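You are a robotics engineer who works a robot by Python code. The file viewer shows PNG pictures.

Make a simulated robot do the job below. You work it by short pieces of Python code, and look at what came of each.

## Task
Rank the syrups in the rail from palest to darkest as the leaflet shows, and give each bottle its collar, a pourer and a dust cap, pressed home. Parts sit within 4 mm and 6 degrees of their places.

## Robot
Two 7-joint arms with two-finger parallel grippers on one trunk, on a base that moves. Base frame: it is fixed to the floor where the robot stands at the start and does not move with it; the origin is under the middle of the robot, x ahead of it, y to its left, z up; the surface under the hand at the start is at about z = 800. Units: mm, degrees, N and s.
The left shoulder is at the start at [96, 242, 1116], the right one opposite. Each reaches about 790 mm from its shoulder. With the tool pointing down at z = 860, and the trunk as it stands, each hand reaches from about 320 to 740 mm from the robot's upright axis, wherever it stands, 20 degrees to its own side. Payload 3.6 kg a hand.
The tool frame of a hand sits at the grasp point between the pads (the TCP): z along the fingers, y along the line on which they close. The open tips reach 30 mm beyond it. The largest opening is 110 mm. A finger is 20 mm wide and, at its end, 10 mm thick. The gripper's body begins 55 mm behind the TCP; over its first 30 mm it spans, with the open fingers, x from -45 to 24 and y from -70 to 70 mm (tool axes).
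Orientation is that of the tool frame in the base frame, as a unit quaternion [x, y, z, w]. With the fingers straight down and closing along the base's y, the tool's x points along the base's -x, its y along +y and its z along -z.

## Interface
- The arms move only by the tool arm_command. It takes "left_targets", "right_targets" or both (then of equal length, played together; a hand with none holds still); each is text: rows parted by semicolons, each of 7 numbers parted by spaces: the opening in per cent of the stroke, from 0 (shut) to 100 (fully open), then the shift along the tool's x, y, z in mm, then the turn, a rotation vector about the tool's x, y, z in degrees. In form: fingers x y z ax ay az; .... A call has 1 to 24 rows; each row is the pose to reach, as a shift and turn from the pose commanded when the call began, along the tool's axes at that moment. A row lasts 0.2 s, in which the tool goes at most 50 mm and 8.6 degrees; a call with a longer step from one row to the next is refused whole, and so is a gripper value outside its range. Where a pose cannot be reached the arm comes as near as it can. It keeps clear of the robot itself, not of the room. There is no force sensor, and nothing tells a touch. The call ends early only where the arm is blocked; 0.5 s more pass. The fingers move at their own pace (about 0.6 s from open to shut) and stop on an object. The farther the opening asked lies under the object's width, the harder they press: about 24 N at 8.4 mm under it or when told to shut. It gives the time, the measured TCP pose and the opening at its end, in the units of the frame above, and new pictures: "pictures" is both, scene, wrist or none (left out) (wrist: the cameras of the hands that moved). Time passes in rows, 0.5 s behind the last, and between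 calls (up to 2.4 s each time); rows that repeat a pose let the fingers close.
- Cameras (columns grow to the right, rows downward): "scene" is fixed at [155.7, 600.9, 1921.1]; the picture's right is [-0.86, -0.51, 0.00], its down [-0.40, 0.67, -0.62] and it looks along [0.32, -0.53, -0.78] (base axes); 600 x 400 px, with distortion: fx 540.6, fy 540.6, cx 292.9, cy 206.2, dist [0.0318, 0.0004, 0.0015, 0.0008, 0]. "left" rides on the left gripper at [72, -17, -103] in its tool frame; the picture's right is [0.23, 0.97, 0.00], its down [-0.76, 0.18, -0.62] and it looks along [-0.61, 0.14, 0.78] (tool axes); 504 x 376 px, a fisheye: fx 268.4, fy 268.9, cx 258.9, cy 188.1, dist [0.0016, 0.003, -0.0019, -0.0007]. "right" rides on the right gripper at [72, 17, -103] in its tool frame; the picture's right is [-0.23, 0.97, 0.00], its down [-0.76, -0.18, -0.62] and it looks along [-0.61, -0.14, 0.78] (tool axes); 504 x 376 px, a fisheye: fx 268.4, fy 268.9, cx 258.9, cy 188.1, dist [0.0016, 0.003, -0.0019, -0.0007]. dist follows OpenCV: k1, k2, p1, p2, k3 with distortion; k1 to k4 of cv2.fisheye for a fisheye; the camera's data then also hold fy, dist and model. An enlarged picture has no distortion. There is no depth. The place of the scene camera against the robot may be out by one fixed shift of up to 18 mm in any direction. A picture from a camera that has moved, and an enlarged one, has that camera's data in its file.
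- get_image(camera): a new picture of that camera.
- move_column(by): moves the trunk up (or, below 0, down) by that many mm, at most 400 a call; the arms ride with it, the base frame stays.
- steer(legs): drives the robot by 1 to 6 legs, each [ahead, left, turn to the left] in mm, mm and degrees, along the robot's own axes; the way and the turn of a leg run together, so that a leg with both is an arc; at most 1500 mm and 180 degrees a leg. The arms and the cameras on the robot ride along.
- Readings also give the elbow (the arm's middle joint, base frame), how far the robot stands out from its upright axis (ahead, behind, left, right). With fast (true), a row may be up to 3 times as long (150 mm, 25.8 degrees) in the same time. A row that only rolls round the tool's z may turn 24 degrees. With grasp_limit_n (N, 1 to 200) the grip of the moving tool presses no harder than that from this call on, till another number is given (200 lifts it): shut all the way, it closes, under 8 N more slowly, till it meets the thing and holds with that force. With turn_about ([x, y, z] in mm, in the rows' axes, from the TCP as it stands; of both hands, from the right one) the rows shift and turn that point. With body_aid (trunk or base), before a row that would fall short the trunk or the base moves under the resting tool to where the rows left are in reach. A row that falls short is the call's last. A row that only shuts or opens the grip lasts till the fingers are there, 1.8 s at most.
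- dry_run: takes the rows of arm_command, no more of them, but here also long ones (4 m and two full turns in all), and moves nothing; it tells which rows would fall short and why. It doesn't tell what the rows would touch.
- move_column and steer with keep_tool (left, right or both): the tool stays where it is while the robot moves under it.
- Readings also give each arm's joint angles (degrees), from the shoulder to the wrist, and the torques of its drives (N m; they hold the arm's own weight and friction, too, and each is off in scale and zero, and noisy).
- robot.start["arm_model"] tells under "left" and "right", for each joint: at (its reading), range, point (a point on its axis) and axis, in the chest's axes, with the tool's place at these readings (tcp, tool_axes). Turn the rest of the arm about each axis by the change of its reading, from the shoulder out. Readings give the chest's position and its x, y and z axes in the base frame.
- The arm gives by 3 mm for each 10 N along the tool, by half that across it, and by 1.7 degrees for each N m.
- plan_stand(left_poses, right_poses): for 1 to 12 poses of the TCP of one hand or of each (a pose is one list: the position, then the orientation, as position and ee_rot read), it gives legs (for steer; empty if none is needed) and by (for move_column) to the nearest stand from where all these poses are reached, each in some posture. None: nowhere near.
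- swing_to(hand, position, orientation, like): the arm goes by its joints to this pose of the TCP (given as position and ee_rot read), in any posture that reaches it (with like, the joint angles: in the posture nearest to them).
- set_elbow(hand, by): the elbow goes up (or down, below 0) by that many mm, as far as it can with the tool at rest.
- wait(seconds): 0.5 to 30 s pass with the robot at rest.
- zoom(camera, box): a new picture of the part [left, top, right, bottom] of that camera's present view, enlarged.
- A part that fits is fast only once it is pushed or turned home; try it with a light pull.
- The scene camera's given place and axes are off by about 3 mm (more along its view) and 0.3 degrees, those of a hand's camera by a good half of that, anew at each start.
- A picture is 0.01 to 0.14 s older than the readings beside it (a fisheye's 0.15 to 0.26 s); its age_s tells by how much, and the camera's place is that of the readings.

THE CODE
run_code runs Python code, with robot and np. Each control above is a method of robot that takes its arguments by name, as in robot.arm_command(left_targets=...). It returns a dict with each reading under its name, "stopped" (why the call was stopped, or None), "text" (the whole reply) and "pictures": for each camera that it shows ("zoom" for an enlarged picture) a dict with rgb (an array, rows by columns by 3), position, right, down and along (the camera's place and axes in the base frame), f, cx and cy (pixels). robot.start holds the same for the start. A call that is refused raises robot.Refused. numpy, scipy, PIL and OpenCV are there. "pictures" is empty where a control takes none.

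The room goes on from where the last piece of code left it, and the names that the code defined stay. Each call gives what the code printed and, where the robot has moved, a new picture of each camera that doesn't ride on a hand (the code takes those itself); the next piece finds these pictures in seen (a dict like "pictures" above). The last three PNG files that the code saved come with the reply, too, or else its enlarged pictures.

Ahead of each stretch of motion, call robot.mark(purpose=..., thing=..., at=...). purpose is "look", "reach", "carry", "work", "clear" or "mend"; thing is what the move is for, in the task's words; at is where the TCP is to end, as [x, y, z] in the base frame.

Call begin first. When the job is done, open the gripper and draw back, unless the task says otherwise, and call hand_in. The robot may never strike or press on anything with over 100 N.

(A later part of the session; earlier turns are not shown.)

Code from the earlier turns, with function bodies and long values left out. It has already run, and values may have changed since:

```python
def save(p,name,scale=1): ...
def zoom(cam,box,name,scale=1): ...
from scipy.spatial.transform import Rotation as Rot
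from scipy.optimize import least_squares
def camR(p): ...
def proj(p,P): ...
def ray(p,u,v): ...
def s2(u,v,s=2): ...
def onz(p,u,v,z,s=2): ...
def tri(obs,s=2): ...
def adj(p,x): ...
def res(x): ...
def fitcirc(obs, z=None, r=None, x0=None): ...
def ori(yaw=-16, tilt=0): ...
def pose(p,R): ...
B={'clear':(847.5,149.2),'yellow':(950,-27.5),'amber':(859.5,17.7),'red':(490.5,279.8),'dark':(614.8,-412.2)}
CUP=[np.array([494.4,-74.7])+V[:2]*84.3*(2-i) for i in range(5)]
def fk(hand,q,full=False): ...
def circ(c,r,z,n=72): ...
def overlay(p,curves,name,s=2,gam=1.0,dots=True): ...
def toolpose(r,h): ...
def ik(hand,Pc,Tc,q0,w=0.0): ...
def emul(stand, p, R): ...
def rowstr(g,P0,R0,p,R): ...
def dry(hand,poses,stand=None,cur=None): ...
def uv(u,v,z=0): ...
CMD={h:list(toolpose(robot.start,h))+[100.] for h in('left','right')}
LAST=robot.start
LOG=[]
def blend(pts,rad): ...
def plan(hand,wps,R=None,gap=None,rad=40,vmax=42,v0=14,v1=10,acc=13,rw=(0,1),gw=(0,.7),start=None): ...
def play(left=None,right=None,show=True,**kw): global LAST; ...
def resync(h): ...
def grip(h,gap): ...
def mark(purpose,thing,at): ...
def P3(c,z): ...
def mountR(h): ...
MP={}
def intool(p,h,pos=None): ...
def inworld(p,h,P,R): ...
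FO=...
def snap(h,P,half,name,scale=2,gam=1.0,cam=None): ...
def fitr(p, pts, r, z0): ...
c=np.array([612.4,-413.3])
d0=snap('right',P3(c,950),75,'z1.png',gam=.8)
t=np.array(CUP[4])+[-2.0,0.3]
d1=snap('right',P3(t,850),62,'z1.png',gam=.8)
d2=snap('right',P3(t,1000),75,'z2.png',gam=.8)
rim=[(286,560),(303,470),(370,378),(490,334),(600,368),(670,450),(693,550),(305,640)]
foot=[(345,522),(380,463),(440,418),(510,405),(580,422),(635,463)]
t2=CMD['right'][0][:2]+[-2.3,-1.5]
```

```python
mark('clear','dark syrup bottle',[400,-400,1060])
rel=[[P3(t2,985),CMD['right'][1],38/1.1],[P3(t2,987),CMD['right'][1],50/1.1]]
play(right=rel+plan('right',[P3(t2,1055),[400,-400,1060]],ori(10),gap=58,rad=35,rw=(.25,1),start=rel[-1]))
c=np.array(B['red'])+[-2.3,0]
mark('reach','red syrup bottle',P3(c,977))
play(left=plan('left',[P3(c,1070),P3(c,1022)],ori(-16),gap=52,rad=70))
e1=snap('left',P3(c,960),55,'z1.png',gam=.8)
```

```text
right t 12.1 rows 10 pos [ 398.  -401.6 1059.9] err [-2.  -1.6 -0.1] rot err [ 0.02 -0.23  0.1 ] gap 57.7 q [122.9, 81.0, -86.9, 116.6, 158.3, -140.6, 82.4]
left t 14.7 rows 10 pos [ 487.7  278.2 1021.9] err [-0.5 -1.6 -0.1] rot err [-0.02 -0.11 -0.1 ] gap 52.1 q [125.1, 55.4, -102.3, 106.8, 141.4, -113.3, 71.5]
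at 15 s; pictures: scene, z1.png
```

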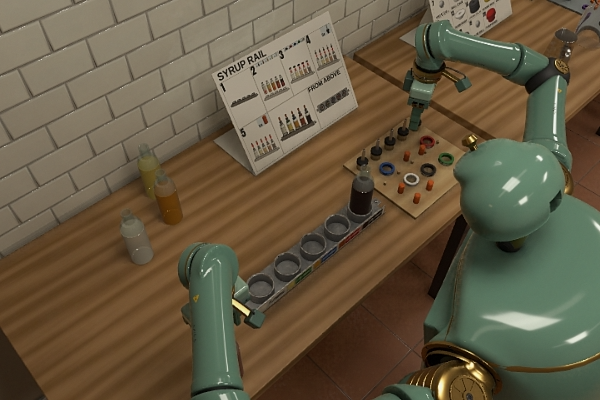

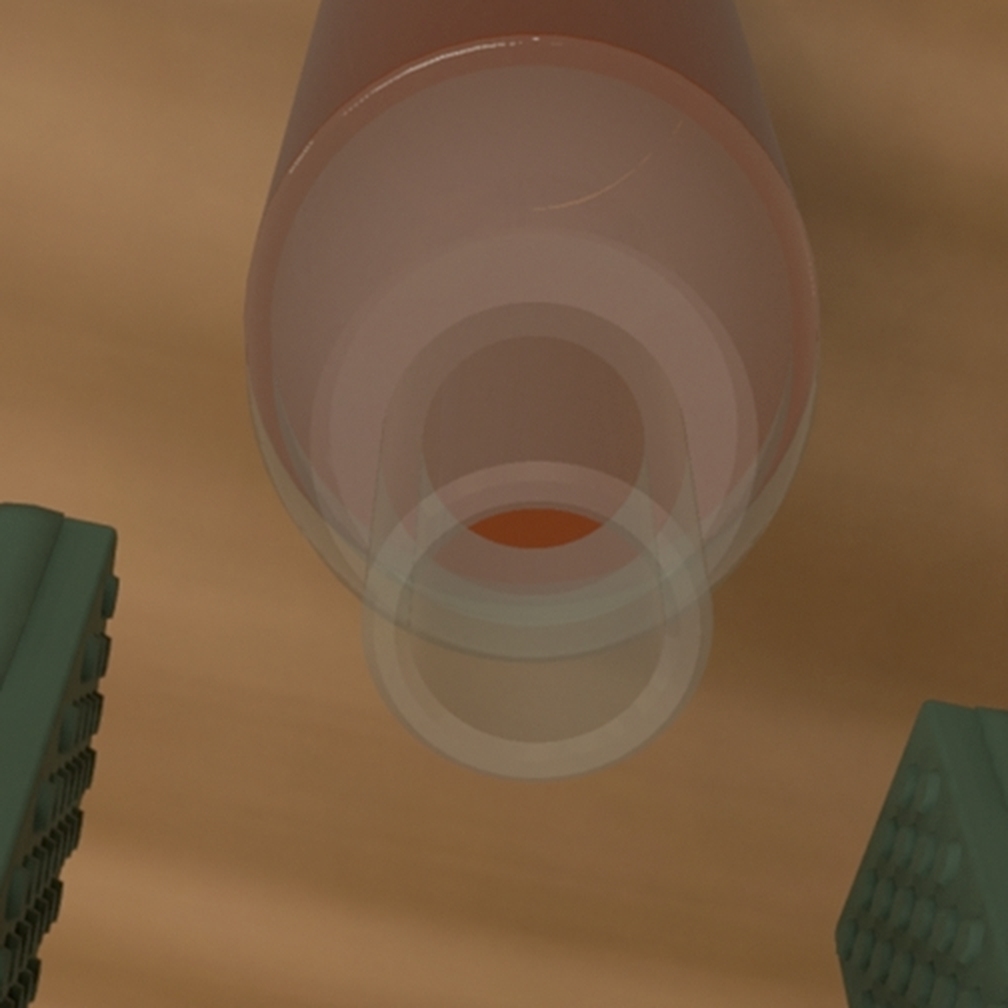

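```python
FO['left']+=[(e1,118,526,1,-1,52.1),(e1,926,699,1,1,52.1),(e1,834,941,-1,1,52.1)]
h='left'
def f(x):
    o=[]
    for p,u,v,sx,sy,g in FO[h]:
        X=onz(intool(p,h,x[:3]),u,v,30); o+=[X[0]-sx*x[4],X[1]-sy*(g/2+x[3])]
    return np.array(o+[(x[3]-.9)*2])
s=least_squares(f,[72,-17,-103,.9,9.7]); print(s.x,s.fun); MP[h]=s.x[:3]
e1=inworld(e1,'left',*CMD['left'][:2])
m=[(361,620),(537,460),(712,620),(537,779),(415,735),(660,735)]
X,_=fitr(e1,m,13,974); print(X,_,fitcirc([(e1,m)],z=974),CMD['left'][0])
c=fitcirc([(e1,m)],z=974)[0][:2]
assert np.linalg.norm(c-CMD['left'][0][:2])<5
play(left=plan('left',[P3(c,1004),P3(c,977)],rad=12,v0=12,v1=8,vmax=20)+[[P3(c,977),ori(-16),0.]])
if 23<LAST['left_finger_gap']<28:
    t=np.array(CUP[3])+[-2.0,0]
    mark('carry','red syrup bottle',P3(t,985))
    play(left=plan('left',[P3(c,1046),P3(t,1046),P3(t,1027)],ori(-30),rad=[35,22],v0=10,v1=8,vmax=44,rw=(.1,.9)))
    d1=snap('left',P3(t,850),62,'z1.png',gam=.8)
    d2=snap('left',P3(t,1000),75,'z2.png',gam=.8)
```

```text
[  74.57  -16.65 -103.49    0.92    9.91] [-0.29 -0.05 -0.27  0.08  0.28 -0.06  0.48  0.   -0.03 -0.07  0.05 -0.06 -0.21  0.16  0.04]
[488.85 282.5  973.7 ] 0.11 (array([488.7 , 282.5 ,  12.97, 974.  ]), np.float64(0.10765167013898491)) [ 488.2  279.8 1022. ]
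left t 16.4 rows 5 pos [490.3 282.  977.5] err [ 1.6 -0.5  0.5] rot err [0.   0.   0.02] gap 26.1 q [118.8, 56.5, -102.2, 108.4, 133.5, -107.8, 69.2]
left t 20.6 rows 15 pos [ 470.4 -156.1 1027.5] err [ 1.24 -0.37  0.5 ] rot err [-0.05  0.25 -0.02] gap 26.0 q [119.2, -18.3, -92.8, 57.4, 144.8, -112.1, 82.2]
at 21 s; pictures: scene, z1.png, z2.png
```

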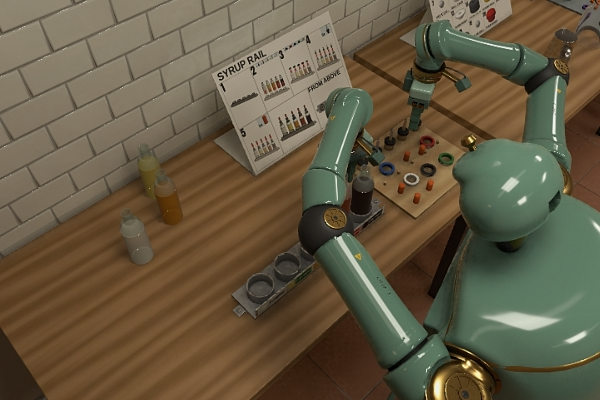

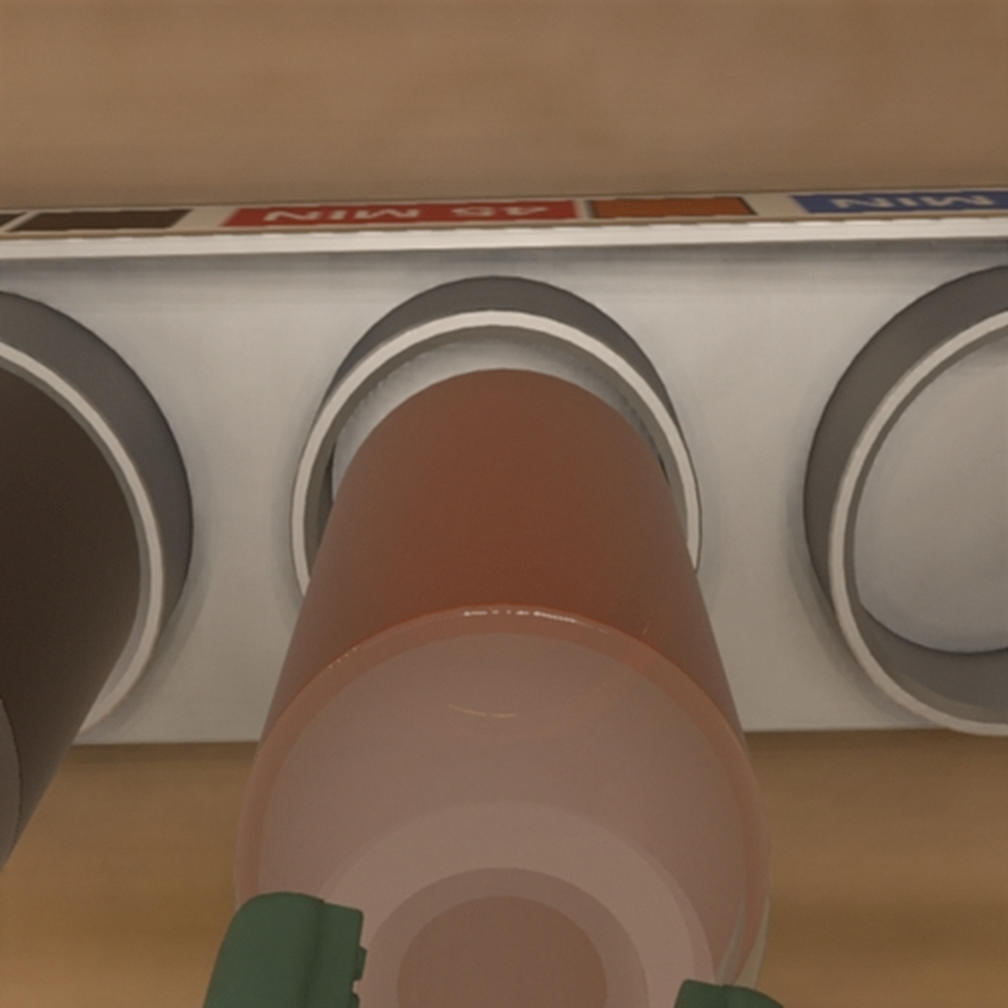

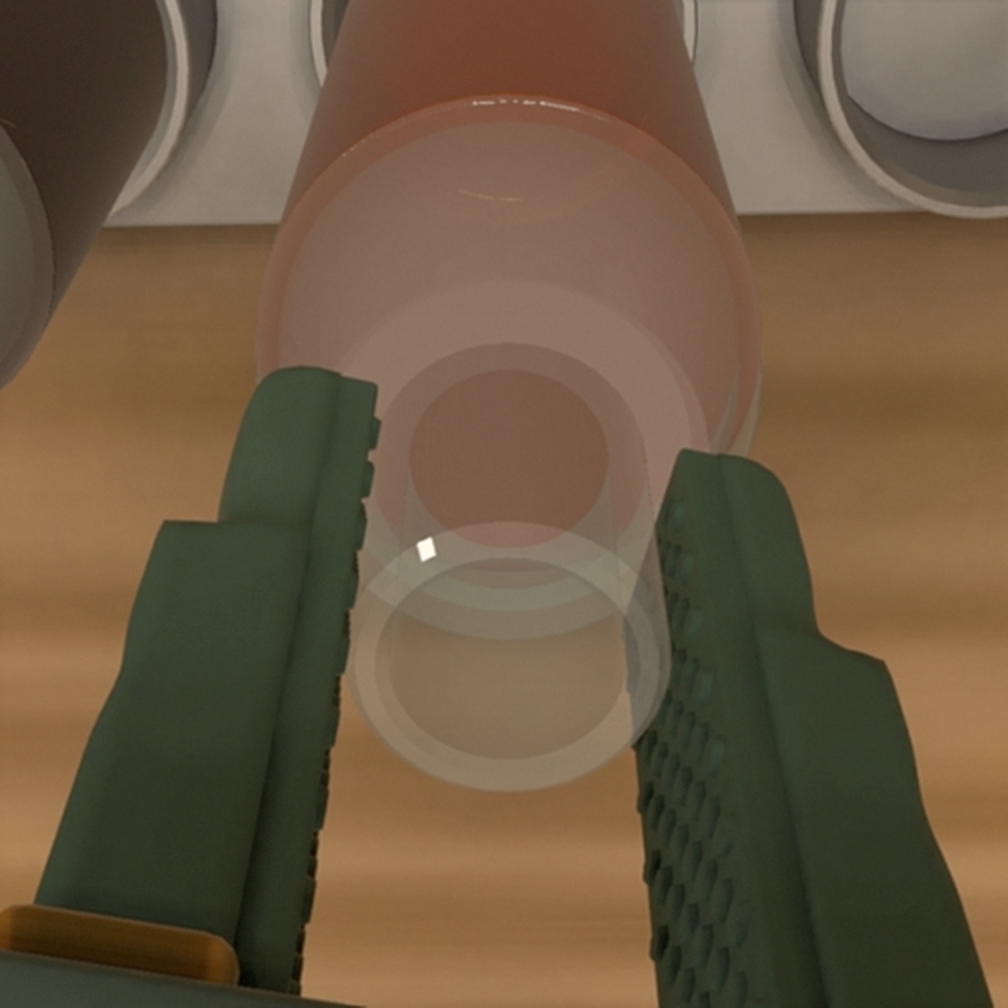

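```python
rim=[(291,520),(310,430),(380,347),(495,310),(610,345),(680,430),(703,530),(300,590)]
foot=[(345,480),(380,425),(440,382),(503,369),(570,382),(635,430)]
def cupfix(d,rim,foot,zf):
    X,e=fitr(d,rim,32,840); Fo,e2=fitcirc([(d,foot)],z=zf,r=26.5); print('rim',X,e,'foot',Fo,e2,'free r',fitcirc([(d,foot)],z=zf)[0])
    return X[:2],Fo[:2]
cc,ff=cupfix(d1,rim,foot,852.5); print(cc-ff)
print('mouth',fitr(d2,[(348,655),(510,521),(671,655),(510,791)],13,1025))
assert np.linalg.norm(cc-ff)<4
t2=CMD['left'][0][:2]+cc-ff
play(left=plan('left',[P3(t2,1020),P3(t2,983)],rad=4,v0=6,v1=5,acc=5,vmax=13))
d3=snap('left',P3(t2,850),62,'z1.png',gam=.8)
```

```text
rim [ 467.74 -156.76  842.95] 0.23 foot [ 468.67 -155.56   14.31  852.5 ] 0.043890878302946135 free r [ 468.53 -155.54   26.38  852.5 ]
[-0.93 -1.2 ]
mouth (array([ 468.65, -155.32, 1022.31]), 0.11)
left t 21.9 rows 5 pos [ 467.7 -158.   986.7] err [-0.53 -1.07  3.7 ] rot err [-0.08  0.14  0.09] gap 26.0 q [114.5, -17.8, -94.8, 60.4, 138.7, -107.2, 81.6]
at 22 s; pictures: scene, z1.png
```

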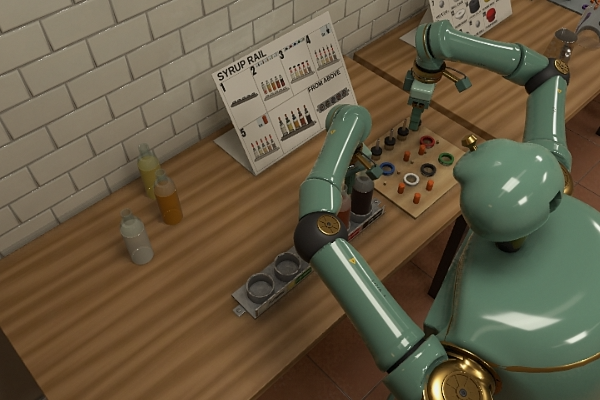

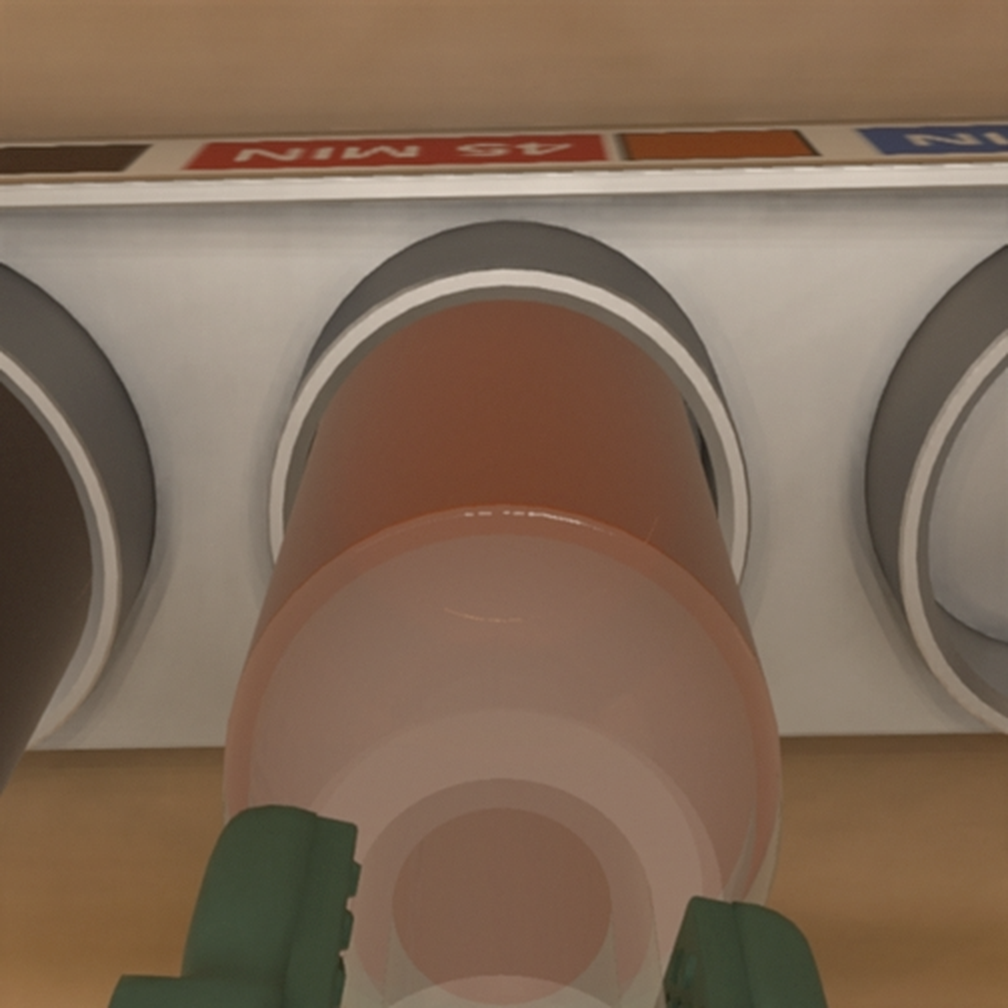

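```python
def release(h,t2,z,gap=50):
    return [[P3(t2,z),CMD[h][1],(gap-12)/1.1],[P3(t2,z+2),CMD[h][1],gap/1.1]]
mark('clear','red syrup bottle',[570,370,1060])
rel=release('left',t2,985.5)
play(left=rel+plan('left',[P3(t2,1058),[570,370,1060]],ori(10),gap=52,rad=35,vmax=48,rw=(.12,1),start=rel[-1]))
mark('reach','clear syrup bottle',P3(B['clear'],977))
before={h:toolpose(LAST,h) for h in CMD}
r=robot.steer(legs=[[128,94.4,-26.1]]); LAST=r; print(r['text'])
```

```text
left t 26.5 rows 18 pos [ 569.8  372.2 1060.2] err [-0.2  2.2  0.2] rot err [ 0.1   0.12 -0.36] gap 52.1 q [125.4, 50.6, -102.3, 76.0, 145.6, -123.3, 77.4]
time: 29.2
left_position: [816.9, 140.2, 1059.2]
left_ee_rot: [0.143, 0.99, 0.0, 0.0]
left_finger_gap: 52.1
left_joint angles: [125.4, 50.5, -102.2, 75.9, 145.6, -123.3, 77.3]
left_joint torques: [14.56, -2.97, 6.84, -0.57, 0.05, 0.0, -0.03]
left_elbow: [617.0, 343.3, 1197.5]
right_position: [319.4, -477.1, 1058.8]
right_ee_rot: [0.14, 0.99, -0.001, 0.001]
right_finger_gap: 57.7
right_joint angles: [123.2, 81.1, -86.9, 116.7, 158.7, -141.1, 82.8]
right_joint torques: [7.75, -4.7, 7.62, -1.68, -0.07, 0.22, -0.07]
right_elbow: [52.2, -506.0, 1146.1]
trunk travel left (down, up): [-235.0, 528.0]
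robot x, y, heading: [142.1, 60.1, -26.1]
stands out: [627.0, 293.0, 531.0, 611.0]
chest position: [209.5, 24.4, 1119.8]
chest axes: [[0.8766, -0.4316, -0.2127], [0.4418, 0.8971, 0.0002], [0.1908, -0.0942, 0.9771]]
at 29 s; pictures: scene
```

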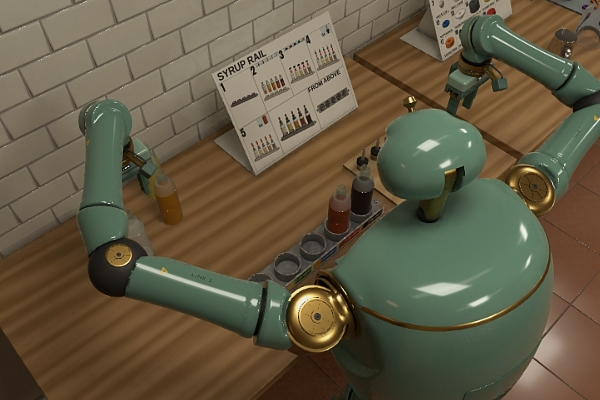

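```python
Rz=Rot.from_euler('z',-26.2,degrees=True)
for h in CMD:
    CMD[h][0]=Rz.apply(CMD[h][0]-[3,-.8,0])+[142.1,60.1,0]; CMD[h][1]=Rz*CMD[h][1]
    g=robot.get_image(camera=h)['pictures'][h]
    print(h,CMD[h][0],toolpose(LAST,h)[0],g['position']-CMD[h][1].apply([72,17 if h=='right' else -17,-103]),np.degrees(Rot.from_matrix(camR(g)@(CMD[h][1].as_matrix()@mountR(h)).T).as_rotvec()))
e1=snap('left',P3(B['clear'],960),50,'z1.png',gam=.8)
save(robot.get_image(camera='left')['pictures']['left'],'z2.png',2)
```

```text
left [ 814.56  142.47 1060.  ] [ 816.9  140.2 1059.2] [ 815.48  140.64 1059.8 ] [ 0.13  0.1  -0.43]
right [ 322.06 -473.36 1060.  ] [ 319.4 -477.1 1058.8] [ 318.8  -476.91 1058.8 ] [-0.15 -0.1   0.08]
at 29 s; pictures: z1.png, z2.png
```

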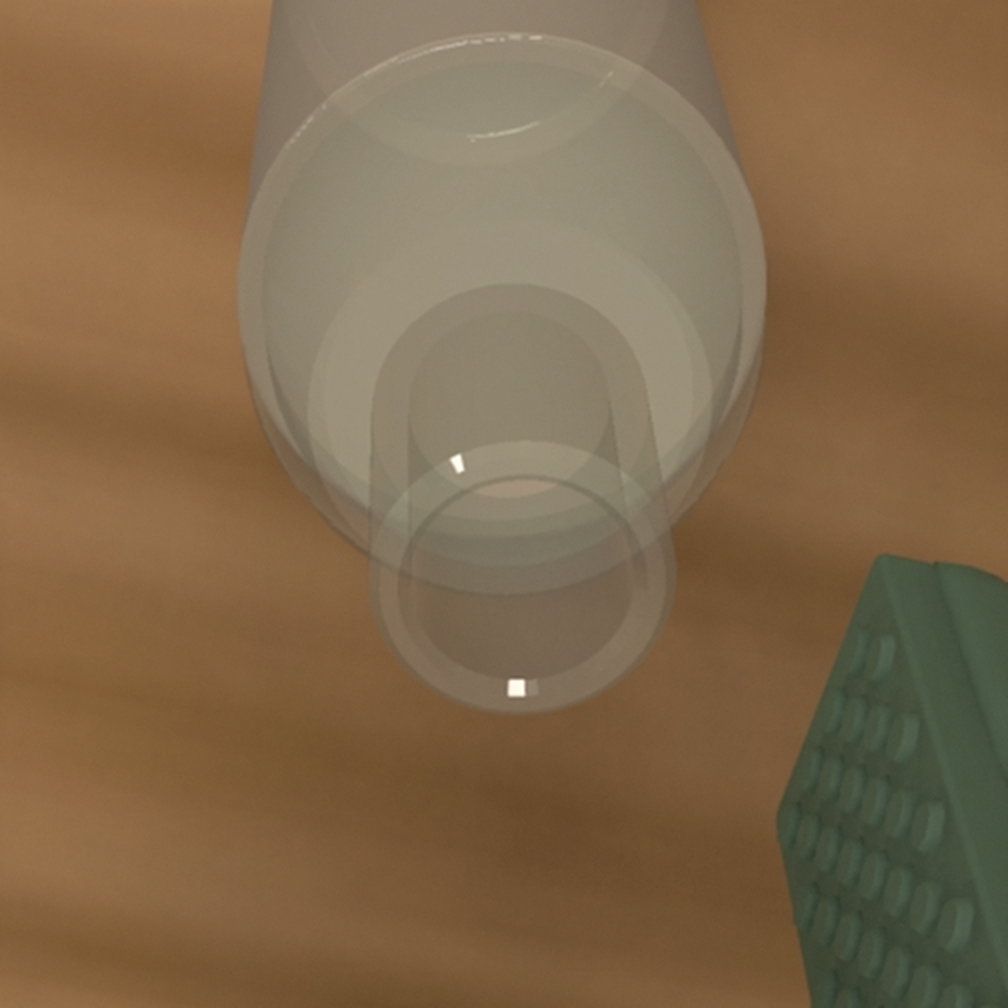

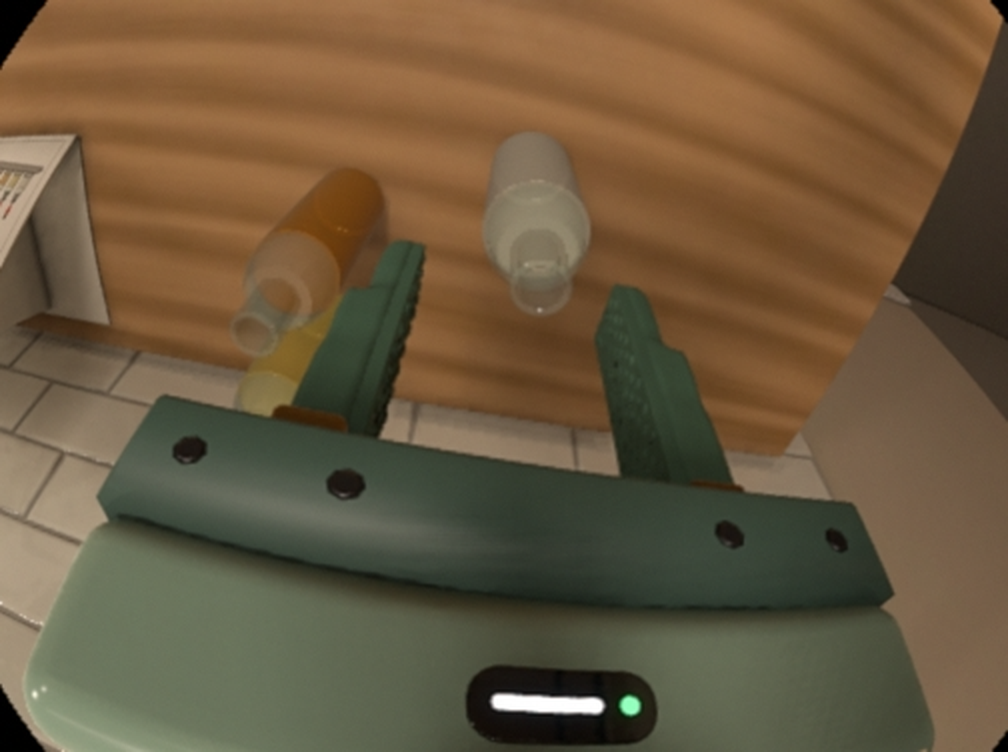

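```python
def mouthfix(d,m,z=974):
    X,e=fitr(d,m,13,z); Y=fitcirc([(d,m)],z=z)[0]; print('mouth by radius',X,e,'by height',Y); return (X[:2]+2*Y[:2])/3
c=mouthfix(e1,[(369,578),(523,440),(676,578),(523,715),(415,675),(630,677)])
assert np.linalg.norm(c-B['clear'])<8
def take_bottle(name,c,cup,R,R2=None,via=(),first=None):
    play(left=plan('left',first or [P3(c,1022),P3(c,977)],R,rad=25,v0=12,v1=8,vmax=28)+[[P3(c,977),R,0.]])
    assert 23<LAST['left_finger_gap']<28
    t=np.array(CUP[cup])+[-2.8,-0.5]
    mark('carry',name,P3(t,985))
    play(left=plan('left',[P3(c,1046),*via,P3(t,1046),P3(t,1027)],R2 or R,rad=[35]+[80]*len(via)+[22],v0=10,v1=8,vmax=44,rw=(.1,.9)))
    return snap('left',P3(t,850),62,'z1.png',gam=.8)
print(dry('left',[(P3(c,977),ori(-16)),(P3(CUP[0],1046),ori(-16)),(P3(CUP[0],983),ori(-16))],cur=LAST))
d1=take_bottle('clear syrup bottle',c,0,ori(-16))
```

```text
mouth by radius [844.78 151.38 974.17] 0.21 by height [844.87 151.39  13.01 974.  ]
every row is in reach
left t 31.3 rows 6 pos [844.9 148.4 977.5] err [ 0.06 -2.99  0.5 ] rot err [ 0.13  0.1  -0.44] gap 26.0 q [113.4, 50.5, -99.2, 71.4, 133.5, -112.3, 66.8]
left t 34.0 rows 12 pos [ 538.2   87.4 1028.9] err [0.13 0.53 1.9 ] rot err [ 0.26  0.19 -0.55] gap 25.9 q [136.1, 54.6, -102.8, 137.6, 147.3, -104.6, 122.6]
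at 34 s; pictures: scene, z1.png
```

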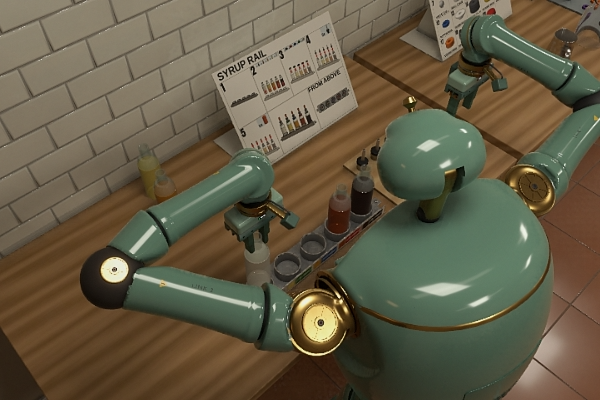

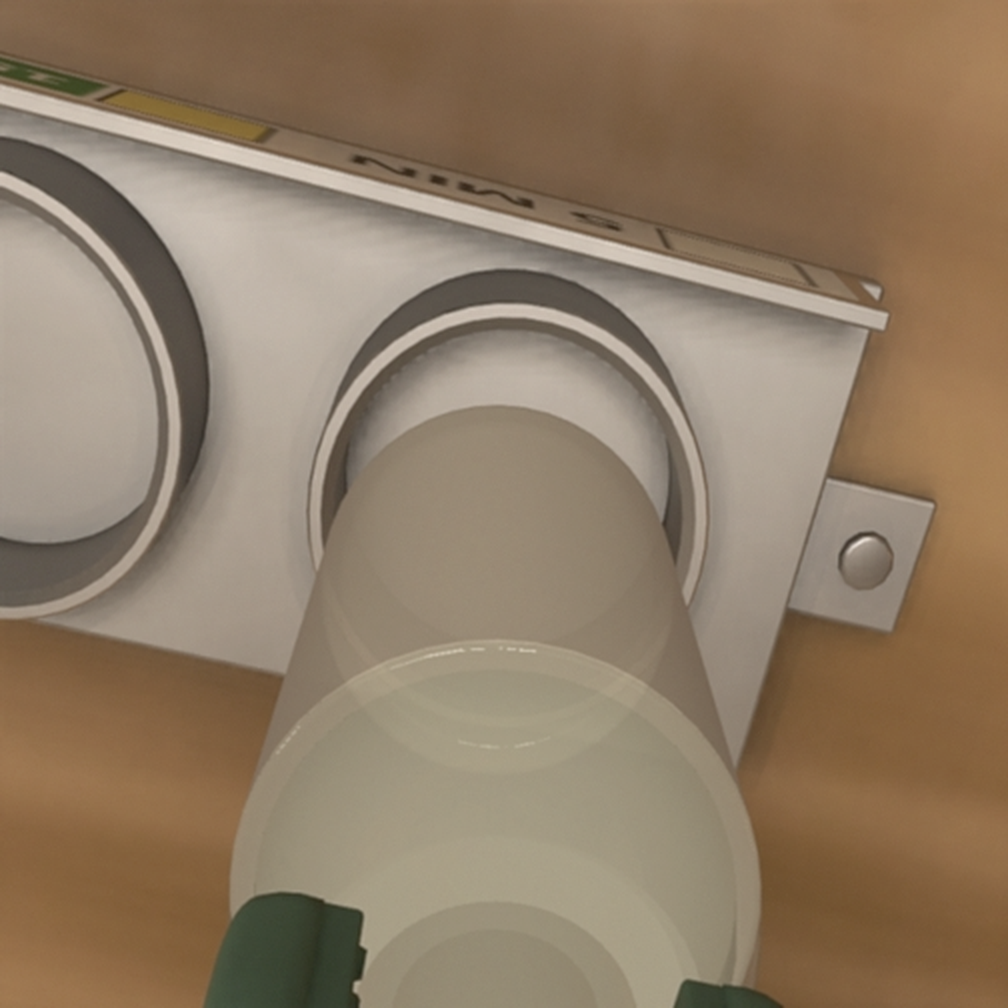

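```python
rim=[(307,505),(328,415),(400,336),(510,304),(620,340),(688,420),(710,520),(690,605)]
foot=[(340,510),(375,457),(435,417),(498,405),(565,418),(630,468)]
cc,ff=cupfix(d1,rim,foot,853); print(cc-ff)
assert np.linalg.norm(cc-ff)<7
t2=CMD['left'][0][:2]+cc-ff
play(left=plan('left',[P3(t2,1021),P3(t2,983)],rad=4,v0=6,v1=5,acc=5,vmax=13))
d3=snap('left',P3(t2,850),62,'z1.png',gam=.8)
```

```text
rim [537.34  87.18 835.36] 0.27 foot [541.94  85.59  14.38 853.  ] 0.07653819333757994 free r [542.07  85.61  26.61 853.  ]
[-4.6   1.58]
left t 35.5 rows 6 pos [534.   89.  986.3] err [0.53 0.55 3.3 ] rot err [ 0.11 -0.02 -0.55] gap 25.9 q [129.3, 55.4, -104.9, 141.3, 136.4, -100.1, 123.5]
at 35 s; pictures: scene, z1.png
```

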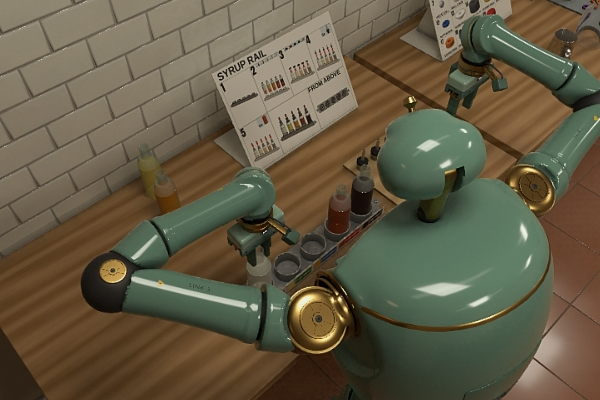

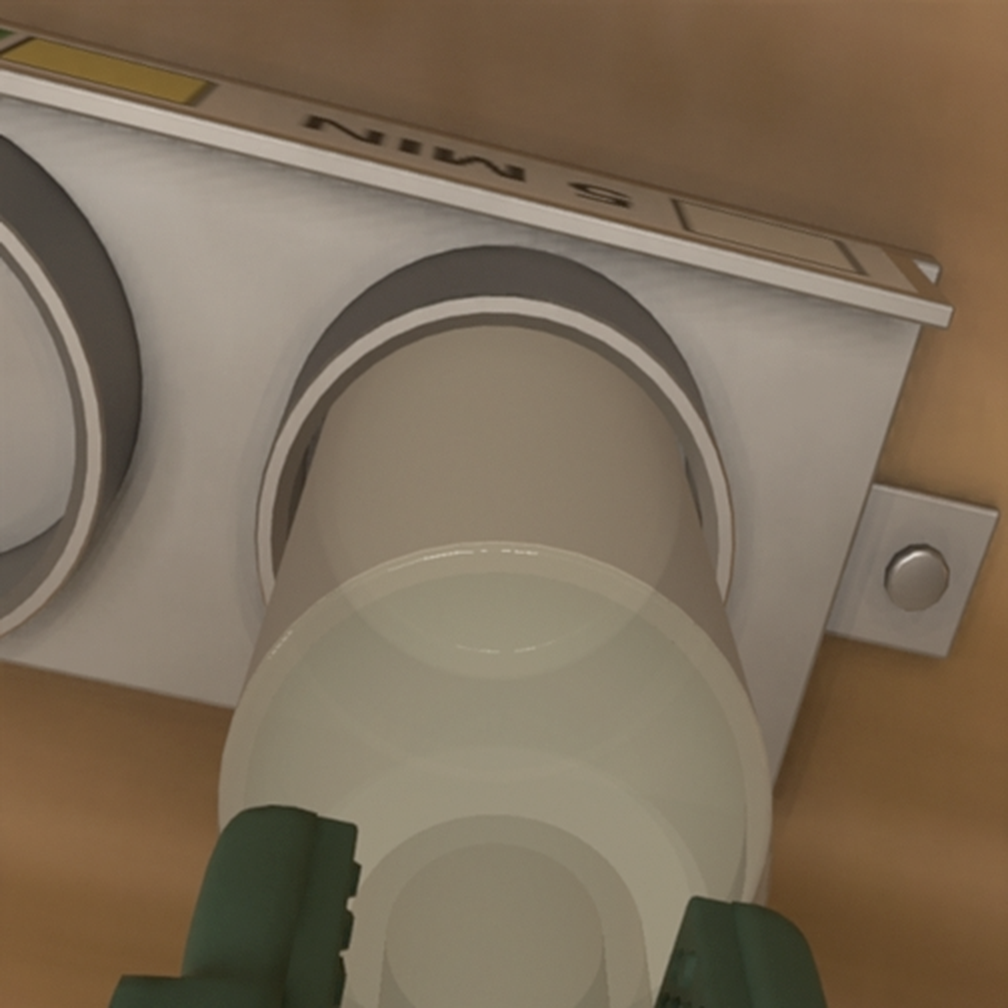

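```python
CMD['left'][1]=Rot.from_rotvec(np.radians([.15,.08,-.48]))*CMD['left'][1]
c=np.array(B['amber'])+[-2.5,0]
mark('clear','clear syrup bottle',P3(t2,1030))
rel=release('left',t2,985.5)
rows=rel+plan('left',[P3(t2,1050),P3(c,1045),P3(c,1024)],ori(-16),gap=52,rad=[30,25],vmax=46,rw=(.12,1),start=rel[-1])
play(left=rows[:4],show=False)
mark('reach','amber syrup bottle',P3(c,977))
play(left=rows[4:])
e1=snap('left',P3(c,960),55,'z1.png',gam=.8)
e2=snap('left',P3(B['yellow'],940),55,'z2.png',gam=.8)
```

```text
left t 39.2 rows 10 pos [ 856.8   19.1 1021.6] err [-0.2  1.4 -2.4] rot err [-0.2   0.26 -0.1 ] gap 51.7 q [115.1, 26.1, -98.4, 46.6, 140.3, -118.1, 70.1]
at 39 s; pictures: scene, z1.png, z2.png
```

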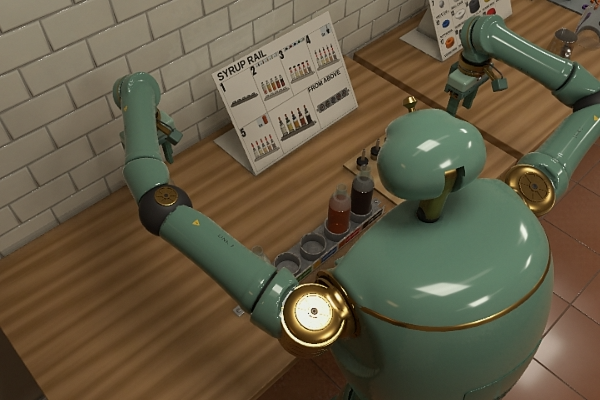

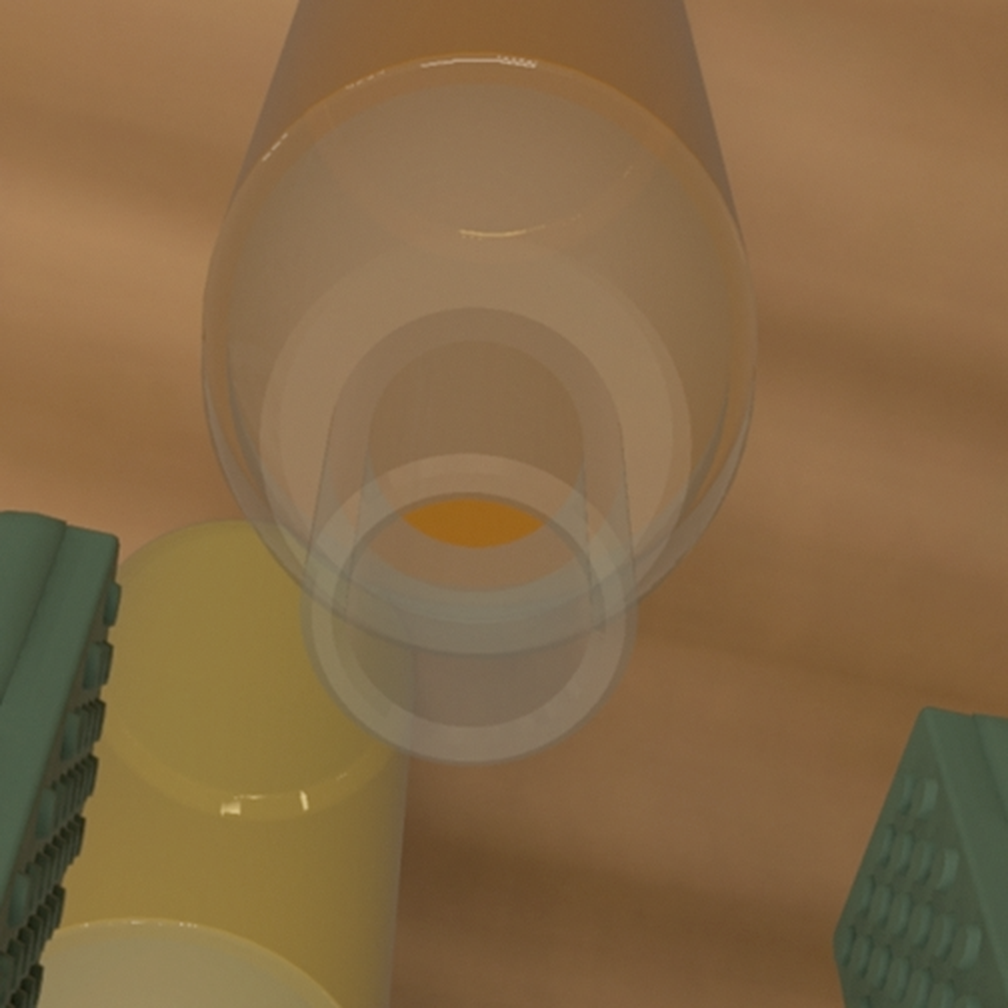

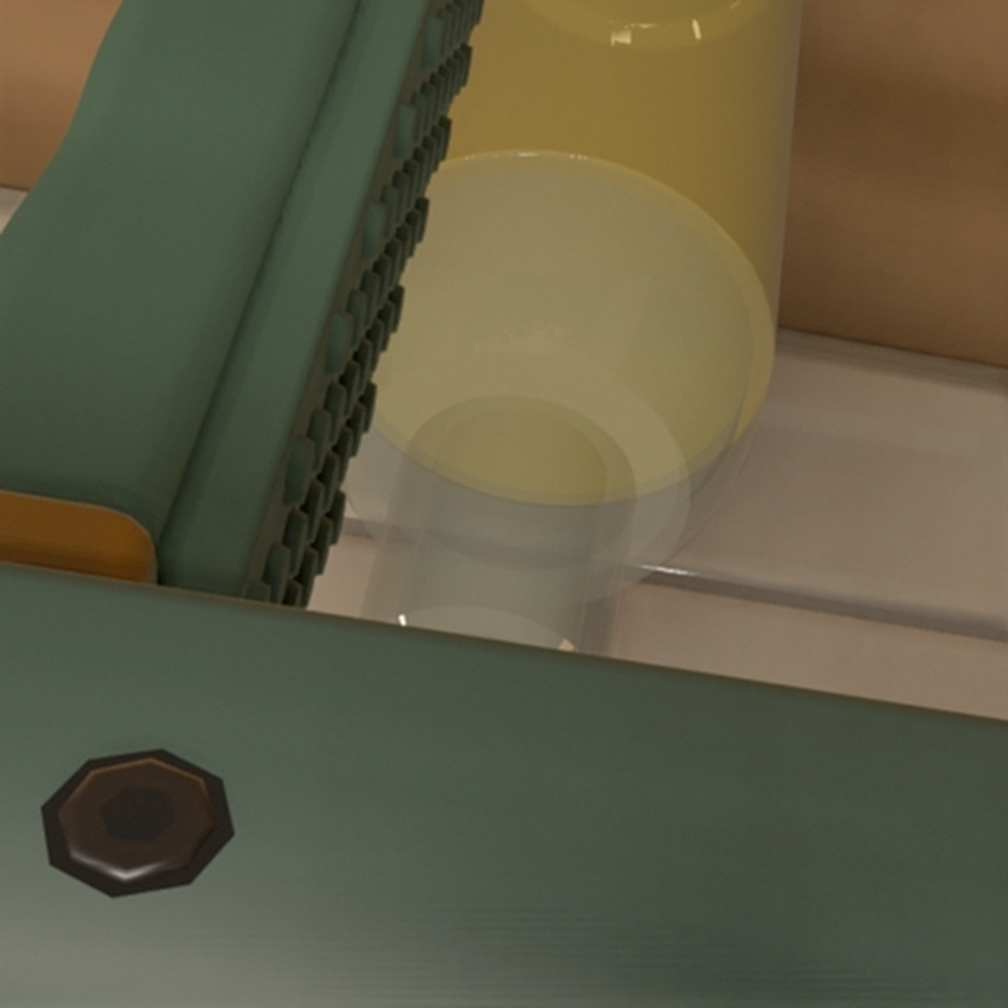

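```python
c=mouthfix(e1,[(302,612),(470,453),(638,612),(472,764),(352,722),(590,722)])
print('yellow',fitcirc([(e2,[(440,165),(540,151),(680,190),(775,350),(700,470),(560,506),(400,440)])],z=917))
assert np.linalg.norm(c-CMD['left'][0][:2])<6
d1=take_bottle('amber syrup bottle',c,2,ori(-16),first=[P3(c,1006),P3(c,977)])
```

```text
mouth by radius [858.79  15.21 969.78] 0.13 by height [856.7   15.4   12.65 974.  ]
yellow (array([946.6 , -27.53,  26.29, 917.  ]), np.float64(0.6367497098270469))
left t 40.9 rows 5 pos [858.5  17.5 978.3] err [1.11 2.16 1.3 ] rot err [0.02 0.11 0.02] gap 25.8 q [110.5, 26.9, -97.9, 48.8, 134.9, -112.1, 68.2]
left t 44.2 rows 14 pos [ 492.4  -76.7 1029. ] err [ 0.8 -1.5  2. ] rot err [-0.1   0.13  0.02] gap 25.7 q [132.6, 19.7, -100.2, 117.3, 143.9, -93.3, 130.3]
at 44 s; pictures: scene, z1.png
```

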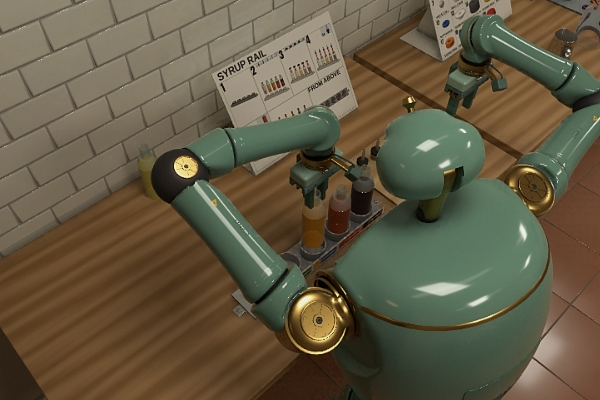

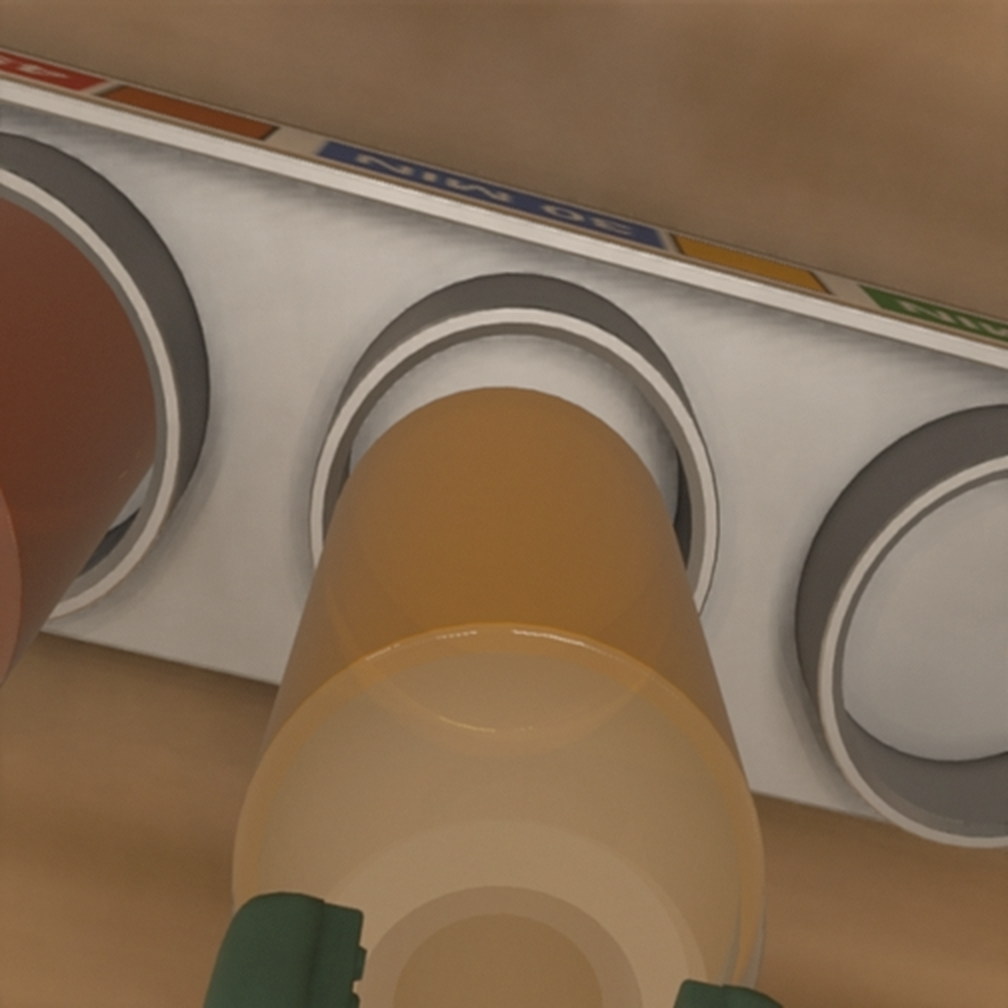

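```python
rim=[(310,510),(331,420),(403,341),(515,308),(625,343),(696,425),(720,525),(700,612)]
foot=[(342,492),(378,438),(436,399),(500,386),(568,399),(632,448)]
cc,ff=cupfix(d1,rim,foot,852.5); print(cc-ff)
assert np.linalg.norm(cc-ff)<7
t2=CMD['left'][0][:2]+cc-ff
play(left=plan('left',[P3(t2,1021),P3(t2,983)],rad=4,v0=6,v1=5,acc=5,vmax=13))
d3=snap('left',P3(t2,850),62,'z1.png',gam=.8)
cy=np.array([947,-27.5])
for t in (22,25,28,32):
    for yw in (-16,-24):
        R=ori(yw,t); zt=R.apply([0,0,1]); g=P3(cy,958)-zt*12
        off=g-P3(cy,0)
        print(t,yw,g,dry('left',[(P3(t2,1050),ori(-16)),(g-zt*45,R),(g,R),(g+[0,0,62],R),(P3(CUP[1],62)+off,ori(-10,t)),(P3(CUP[1],6)+off,ori(-10,t))],cur=LAST)[:170])
```

```text
rim [490.56 -73.95 841.36] 0.32 foot [493.13 -75.94  14.32 852.5 ] 0.08871752119283016 free r [493.32 -75.92  26.66 852.5 ]
[-2.57  1.99]
left t 45.4 rows 5 pos [488.6 -74.5 985.7] err [-0.43 -1.29  2.7 ] rot err [-0.24 -0.08 -0.1 ] gap 25.7 q [128.0, 19.1, -103.1, 120.4, 135.3, -88.7, 132.1]
22 -16 [942.68 -26.26 969.13] every row is in reach
22 -24 [942.89 -25.67 969.13] every row is in reach
25 -16 [942.13 -26.1  968.88] left hand would fall short: row 6 (row 6: joint 4 at its end (1 is at the shoulder); short by 17.0 mm and 0.0 degrees; the last pose is in reach with the trunk moved by 5
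25 -24 [942.37 -25.44 968.88] left hand would fall short: row 6 (row 6: joint 4 at its end (1 is at the shoulder); short by 18.0 mm and 0.0 degrees; the last pose is in reach with the trunk moved by 5
28 -16 [941.58 -25.95 968.6 ] left hand would fall short: row 6 (row 6: joint 4 at its end (1 is at the shoulder); short by 45.0 mm and 0.0 degrees; the last pose is in reach with the trunk moved by 5
28 -24 [941.85 -25.21 968.6 ] left hand would fall short: row 6 (row 6: joint 4 at its end (1 is at the shoulder); short by 47.0 mm and 0.0 degrees; the last pose is in reach with the trunk moved by 5
32 -16 [940.89 -25.75 968.18] left hand would fall short: row 5, 6 (row 5: joint 4 at its end (1 is at the shoulder); short by 14.0 mm and 0.0 degrees; the last pose is in reach with the trunk moved b
32 -24 [941.19 -24.91 968.18] left hand would fall short: row 5, 6 (row 5: joint 4 at its end (1 is at the shoulder); short by 14.0 mm and 0.0 degrees; the last pose is in reach with the trunk moved b
at 45 s; pictures: scene, z1.png
```

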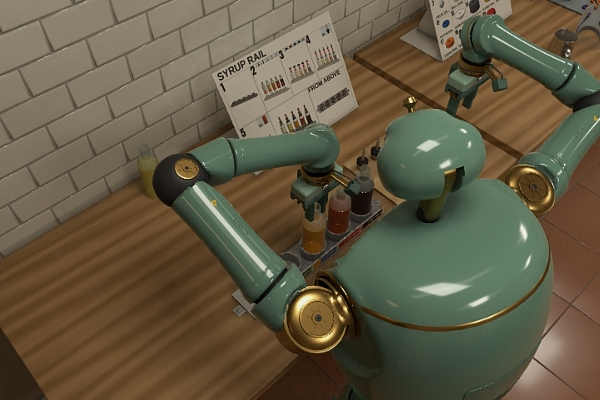

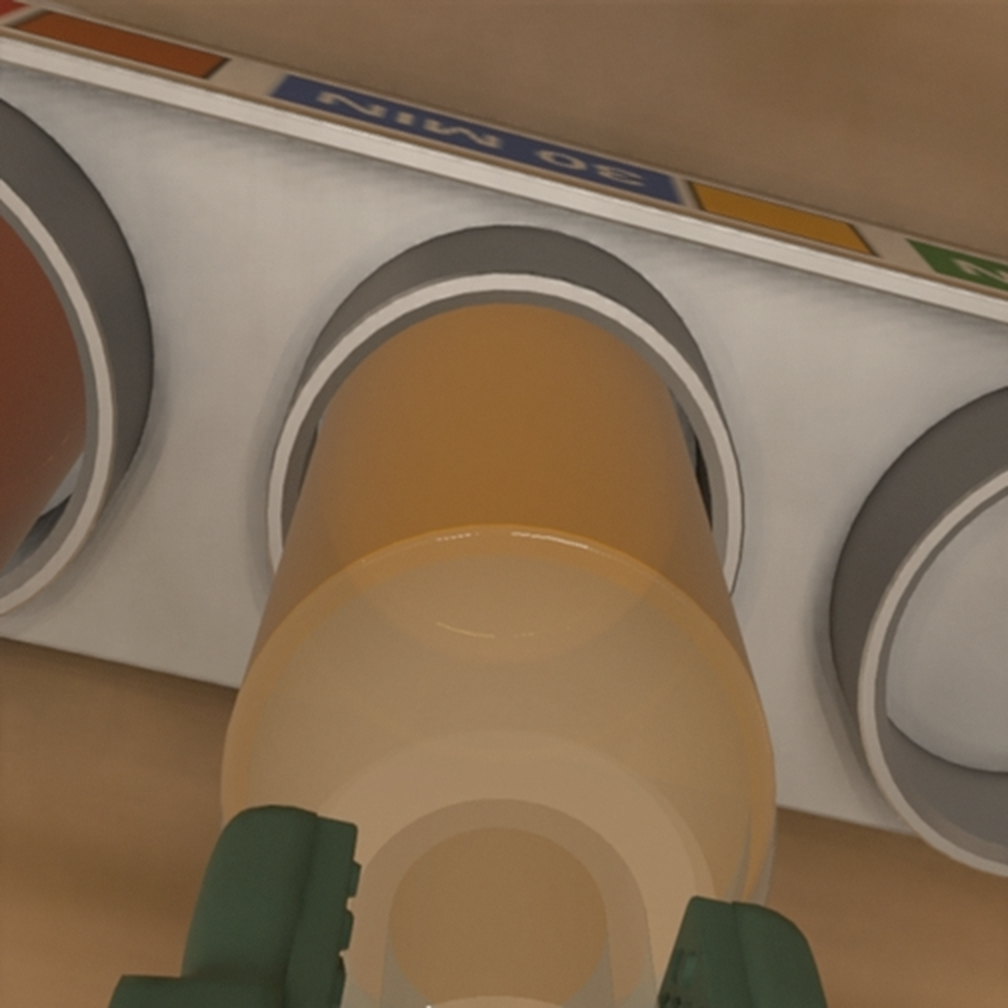

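```python
Ry=ori(-22,21); zt=Ry.apply([0,0,1]); g=P3(cy,961)-zt*16.7
Rp=ori(0,21); offp=-Rp.apply([0,0,1])*16.7
chk=dry('left',[(P3(t2,1050),ori(-16)),(g-zt*45,Ry),(g+[3,0,0],Ry),(g+[-8,0,66],Ry),(P3(CUP[1],961+66)+offp-[8,0,0],Rp),(P3(CUP[1],961+5)+offp-[8,0,0],Rp)],cur=LAST); print(chk,g)
assert chk.startswith('every')
mark('clear','amber syrup bottle',P3(t2,1030))
rel=release('left',t2,985.5)
rows=rel+plan('left',[P3(t2,1052),g-zt*75,g-zt*45],Ry,gap=52,rad=[30,30],vmax=46,rw=(.15,.95),start=rel[-1])
play(left=rows[:4],show=False)
mark('reach','yellow syrup bottle',g)
play(left=rows[4:])
e1=snap('left',P3(cy,960),55,'z1.png',gam=.8)
```

```text
every row is in reach [941.45 -25.26 976.59]
left t 49.7 rows 12 pos [ 928.6  -20.2 1018.2] err [ 2.1  -0.98 -0.4 ] rot err [0.12 0.21 0.09] gap 51.1 q [110.4, 22.5, -89.9, 40.8, 112.4, -93.7, 51.1]
at 50 s; pictures: scene, z1.png
```

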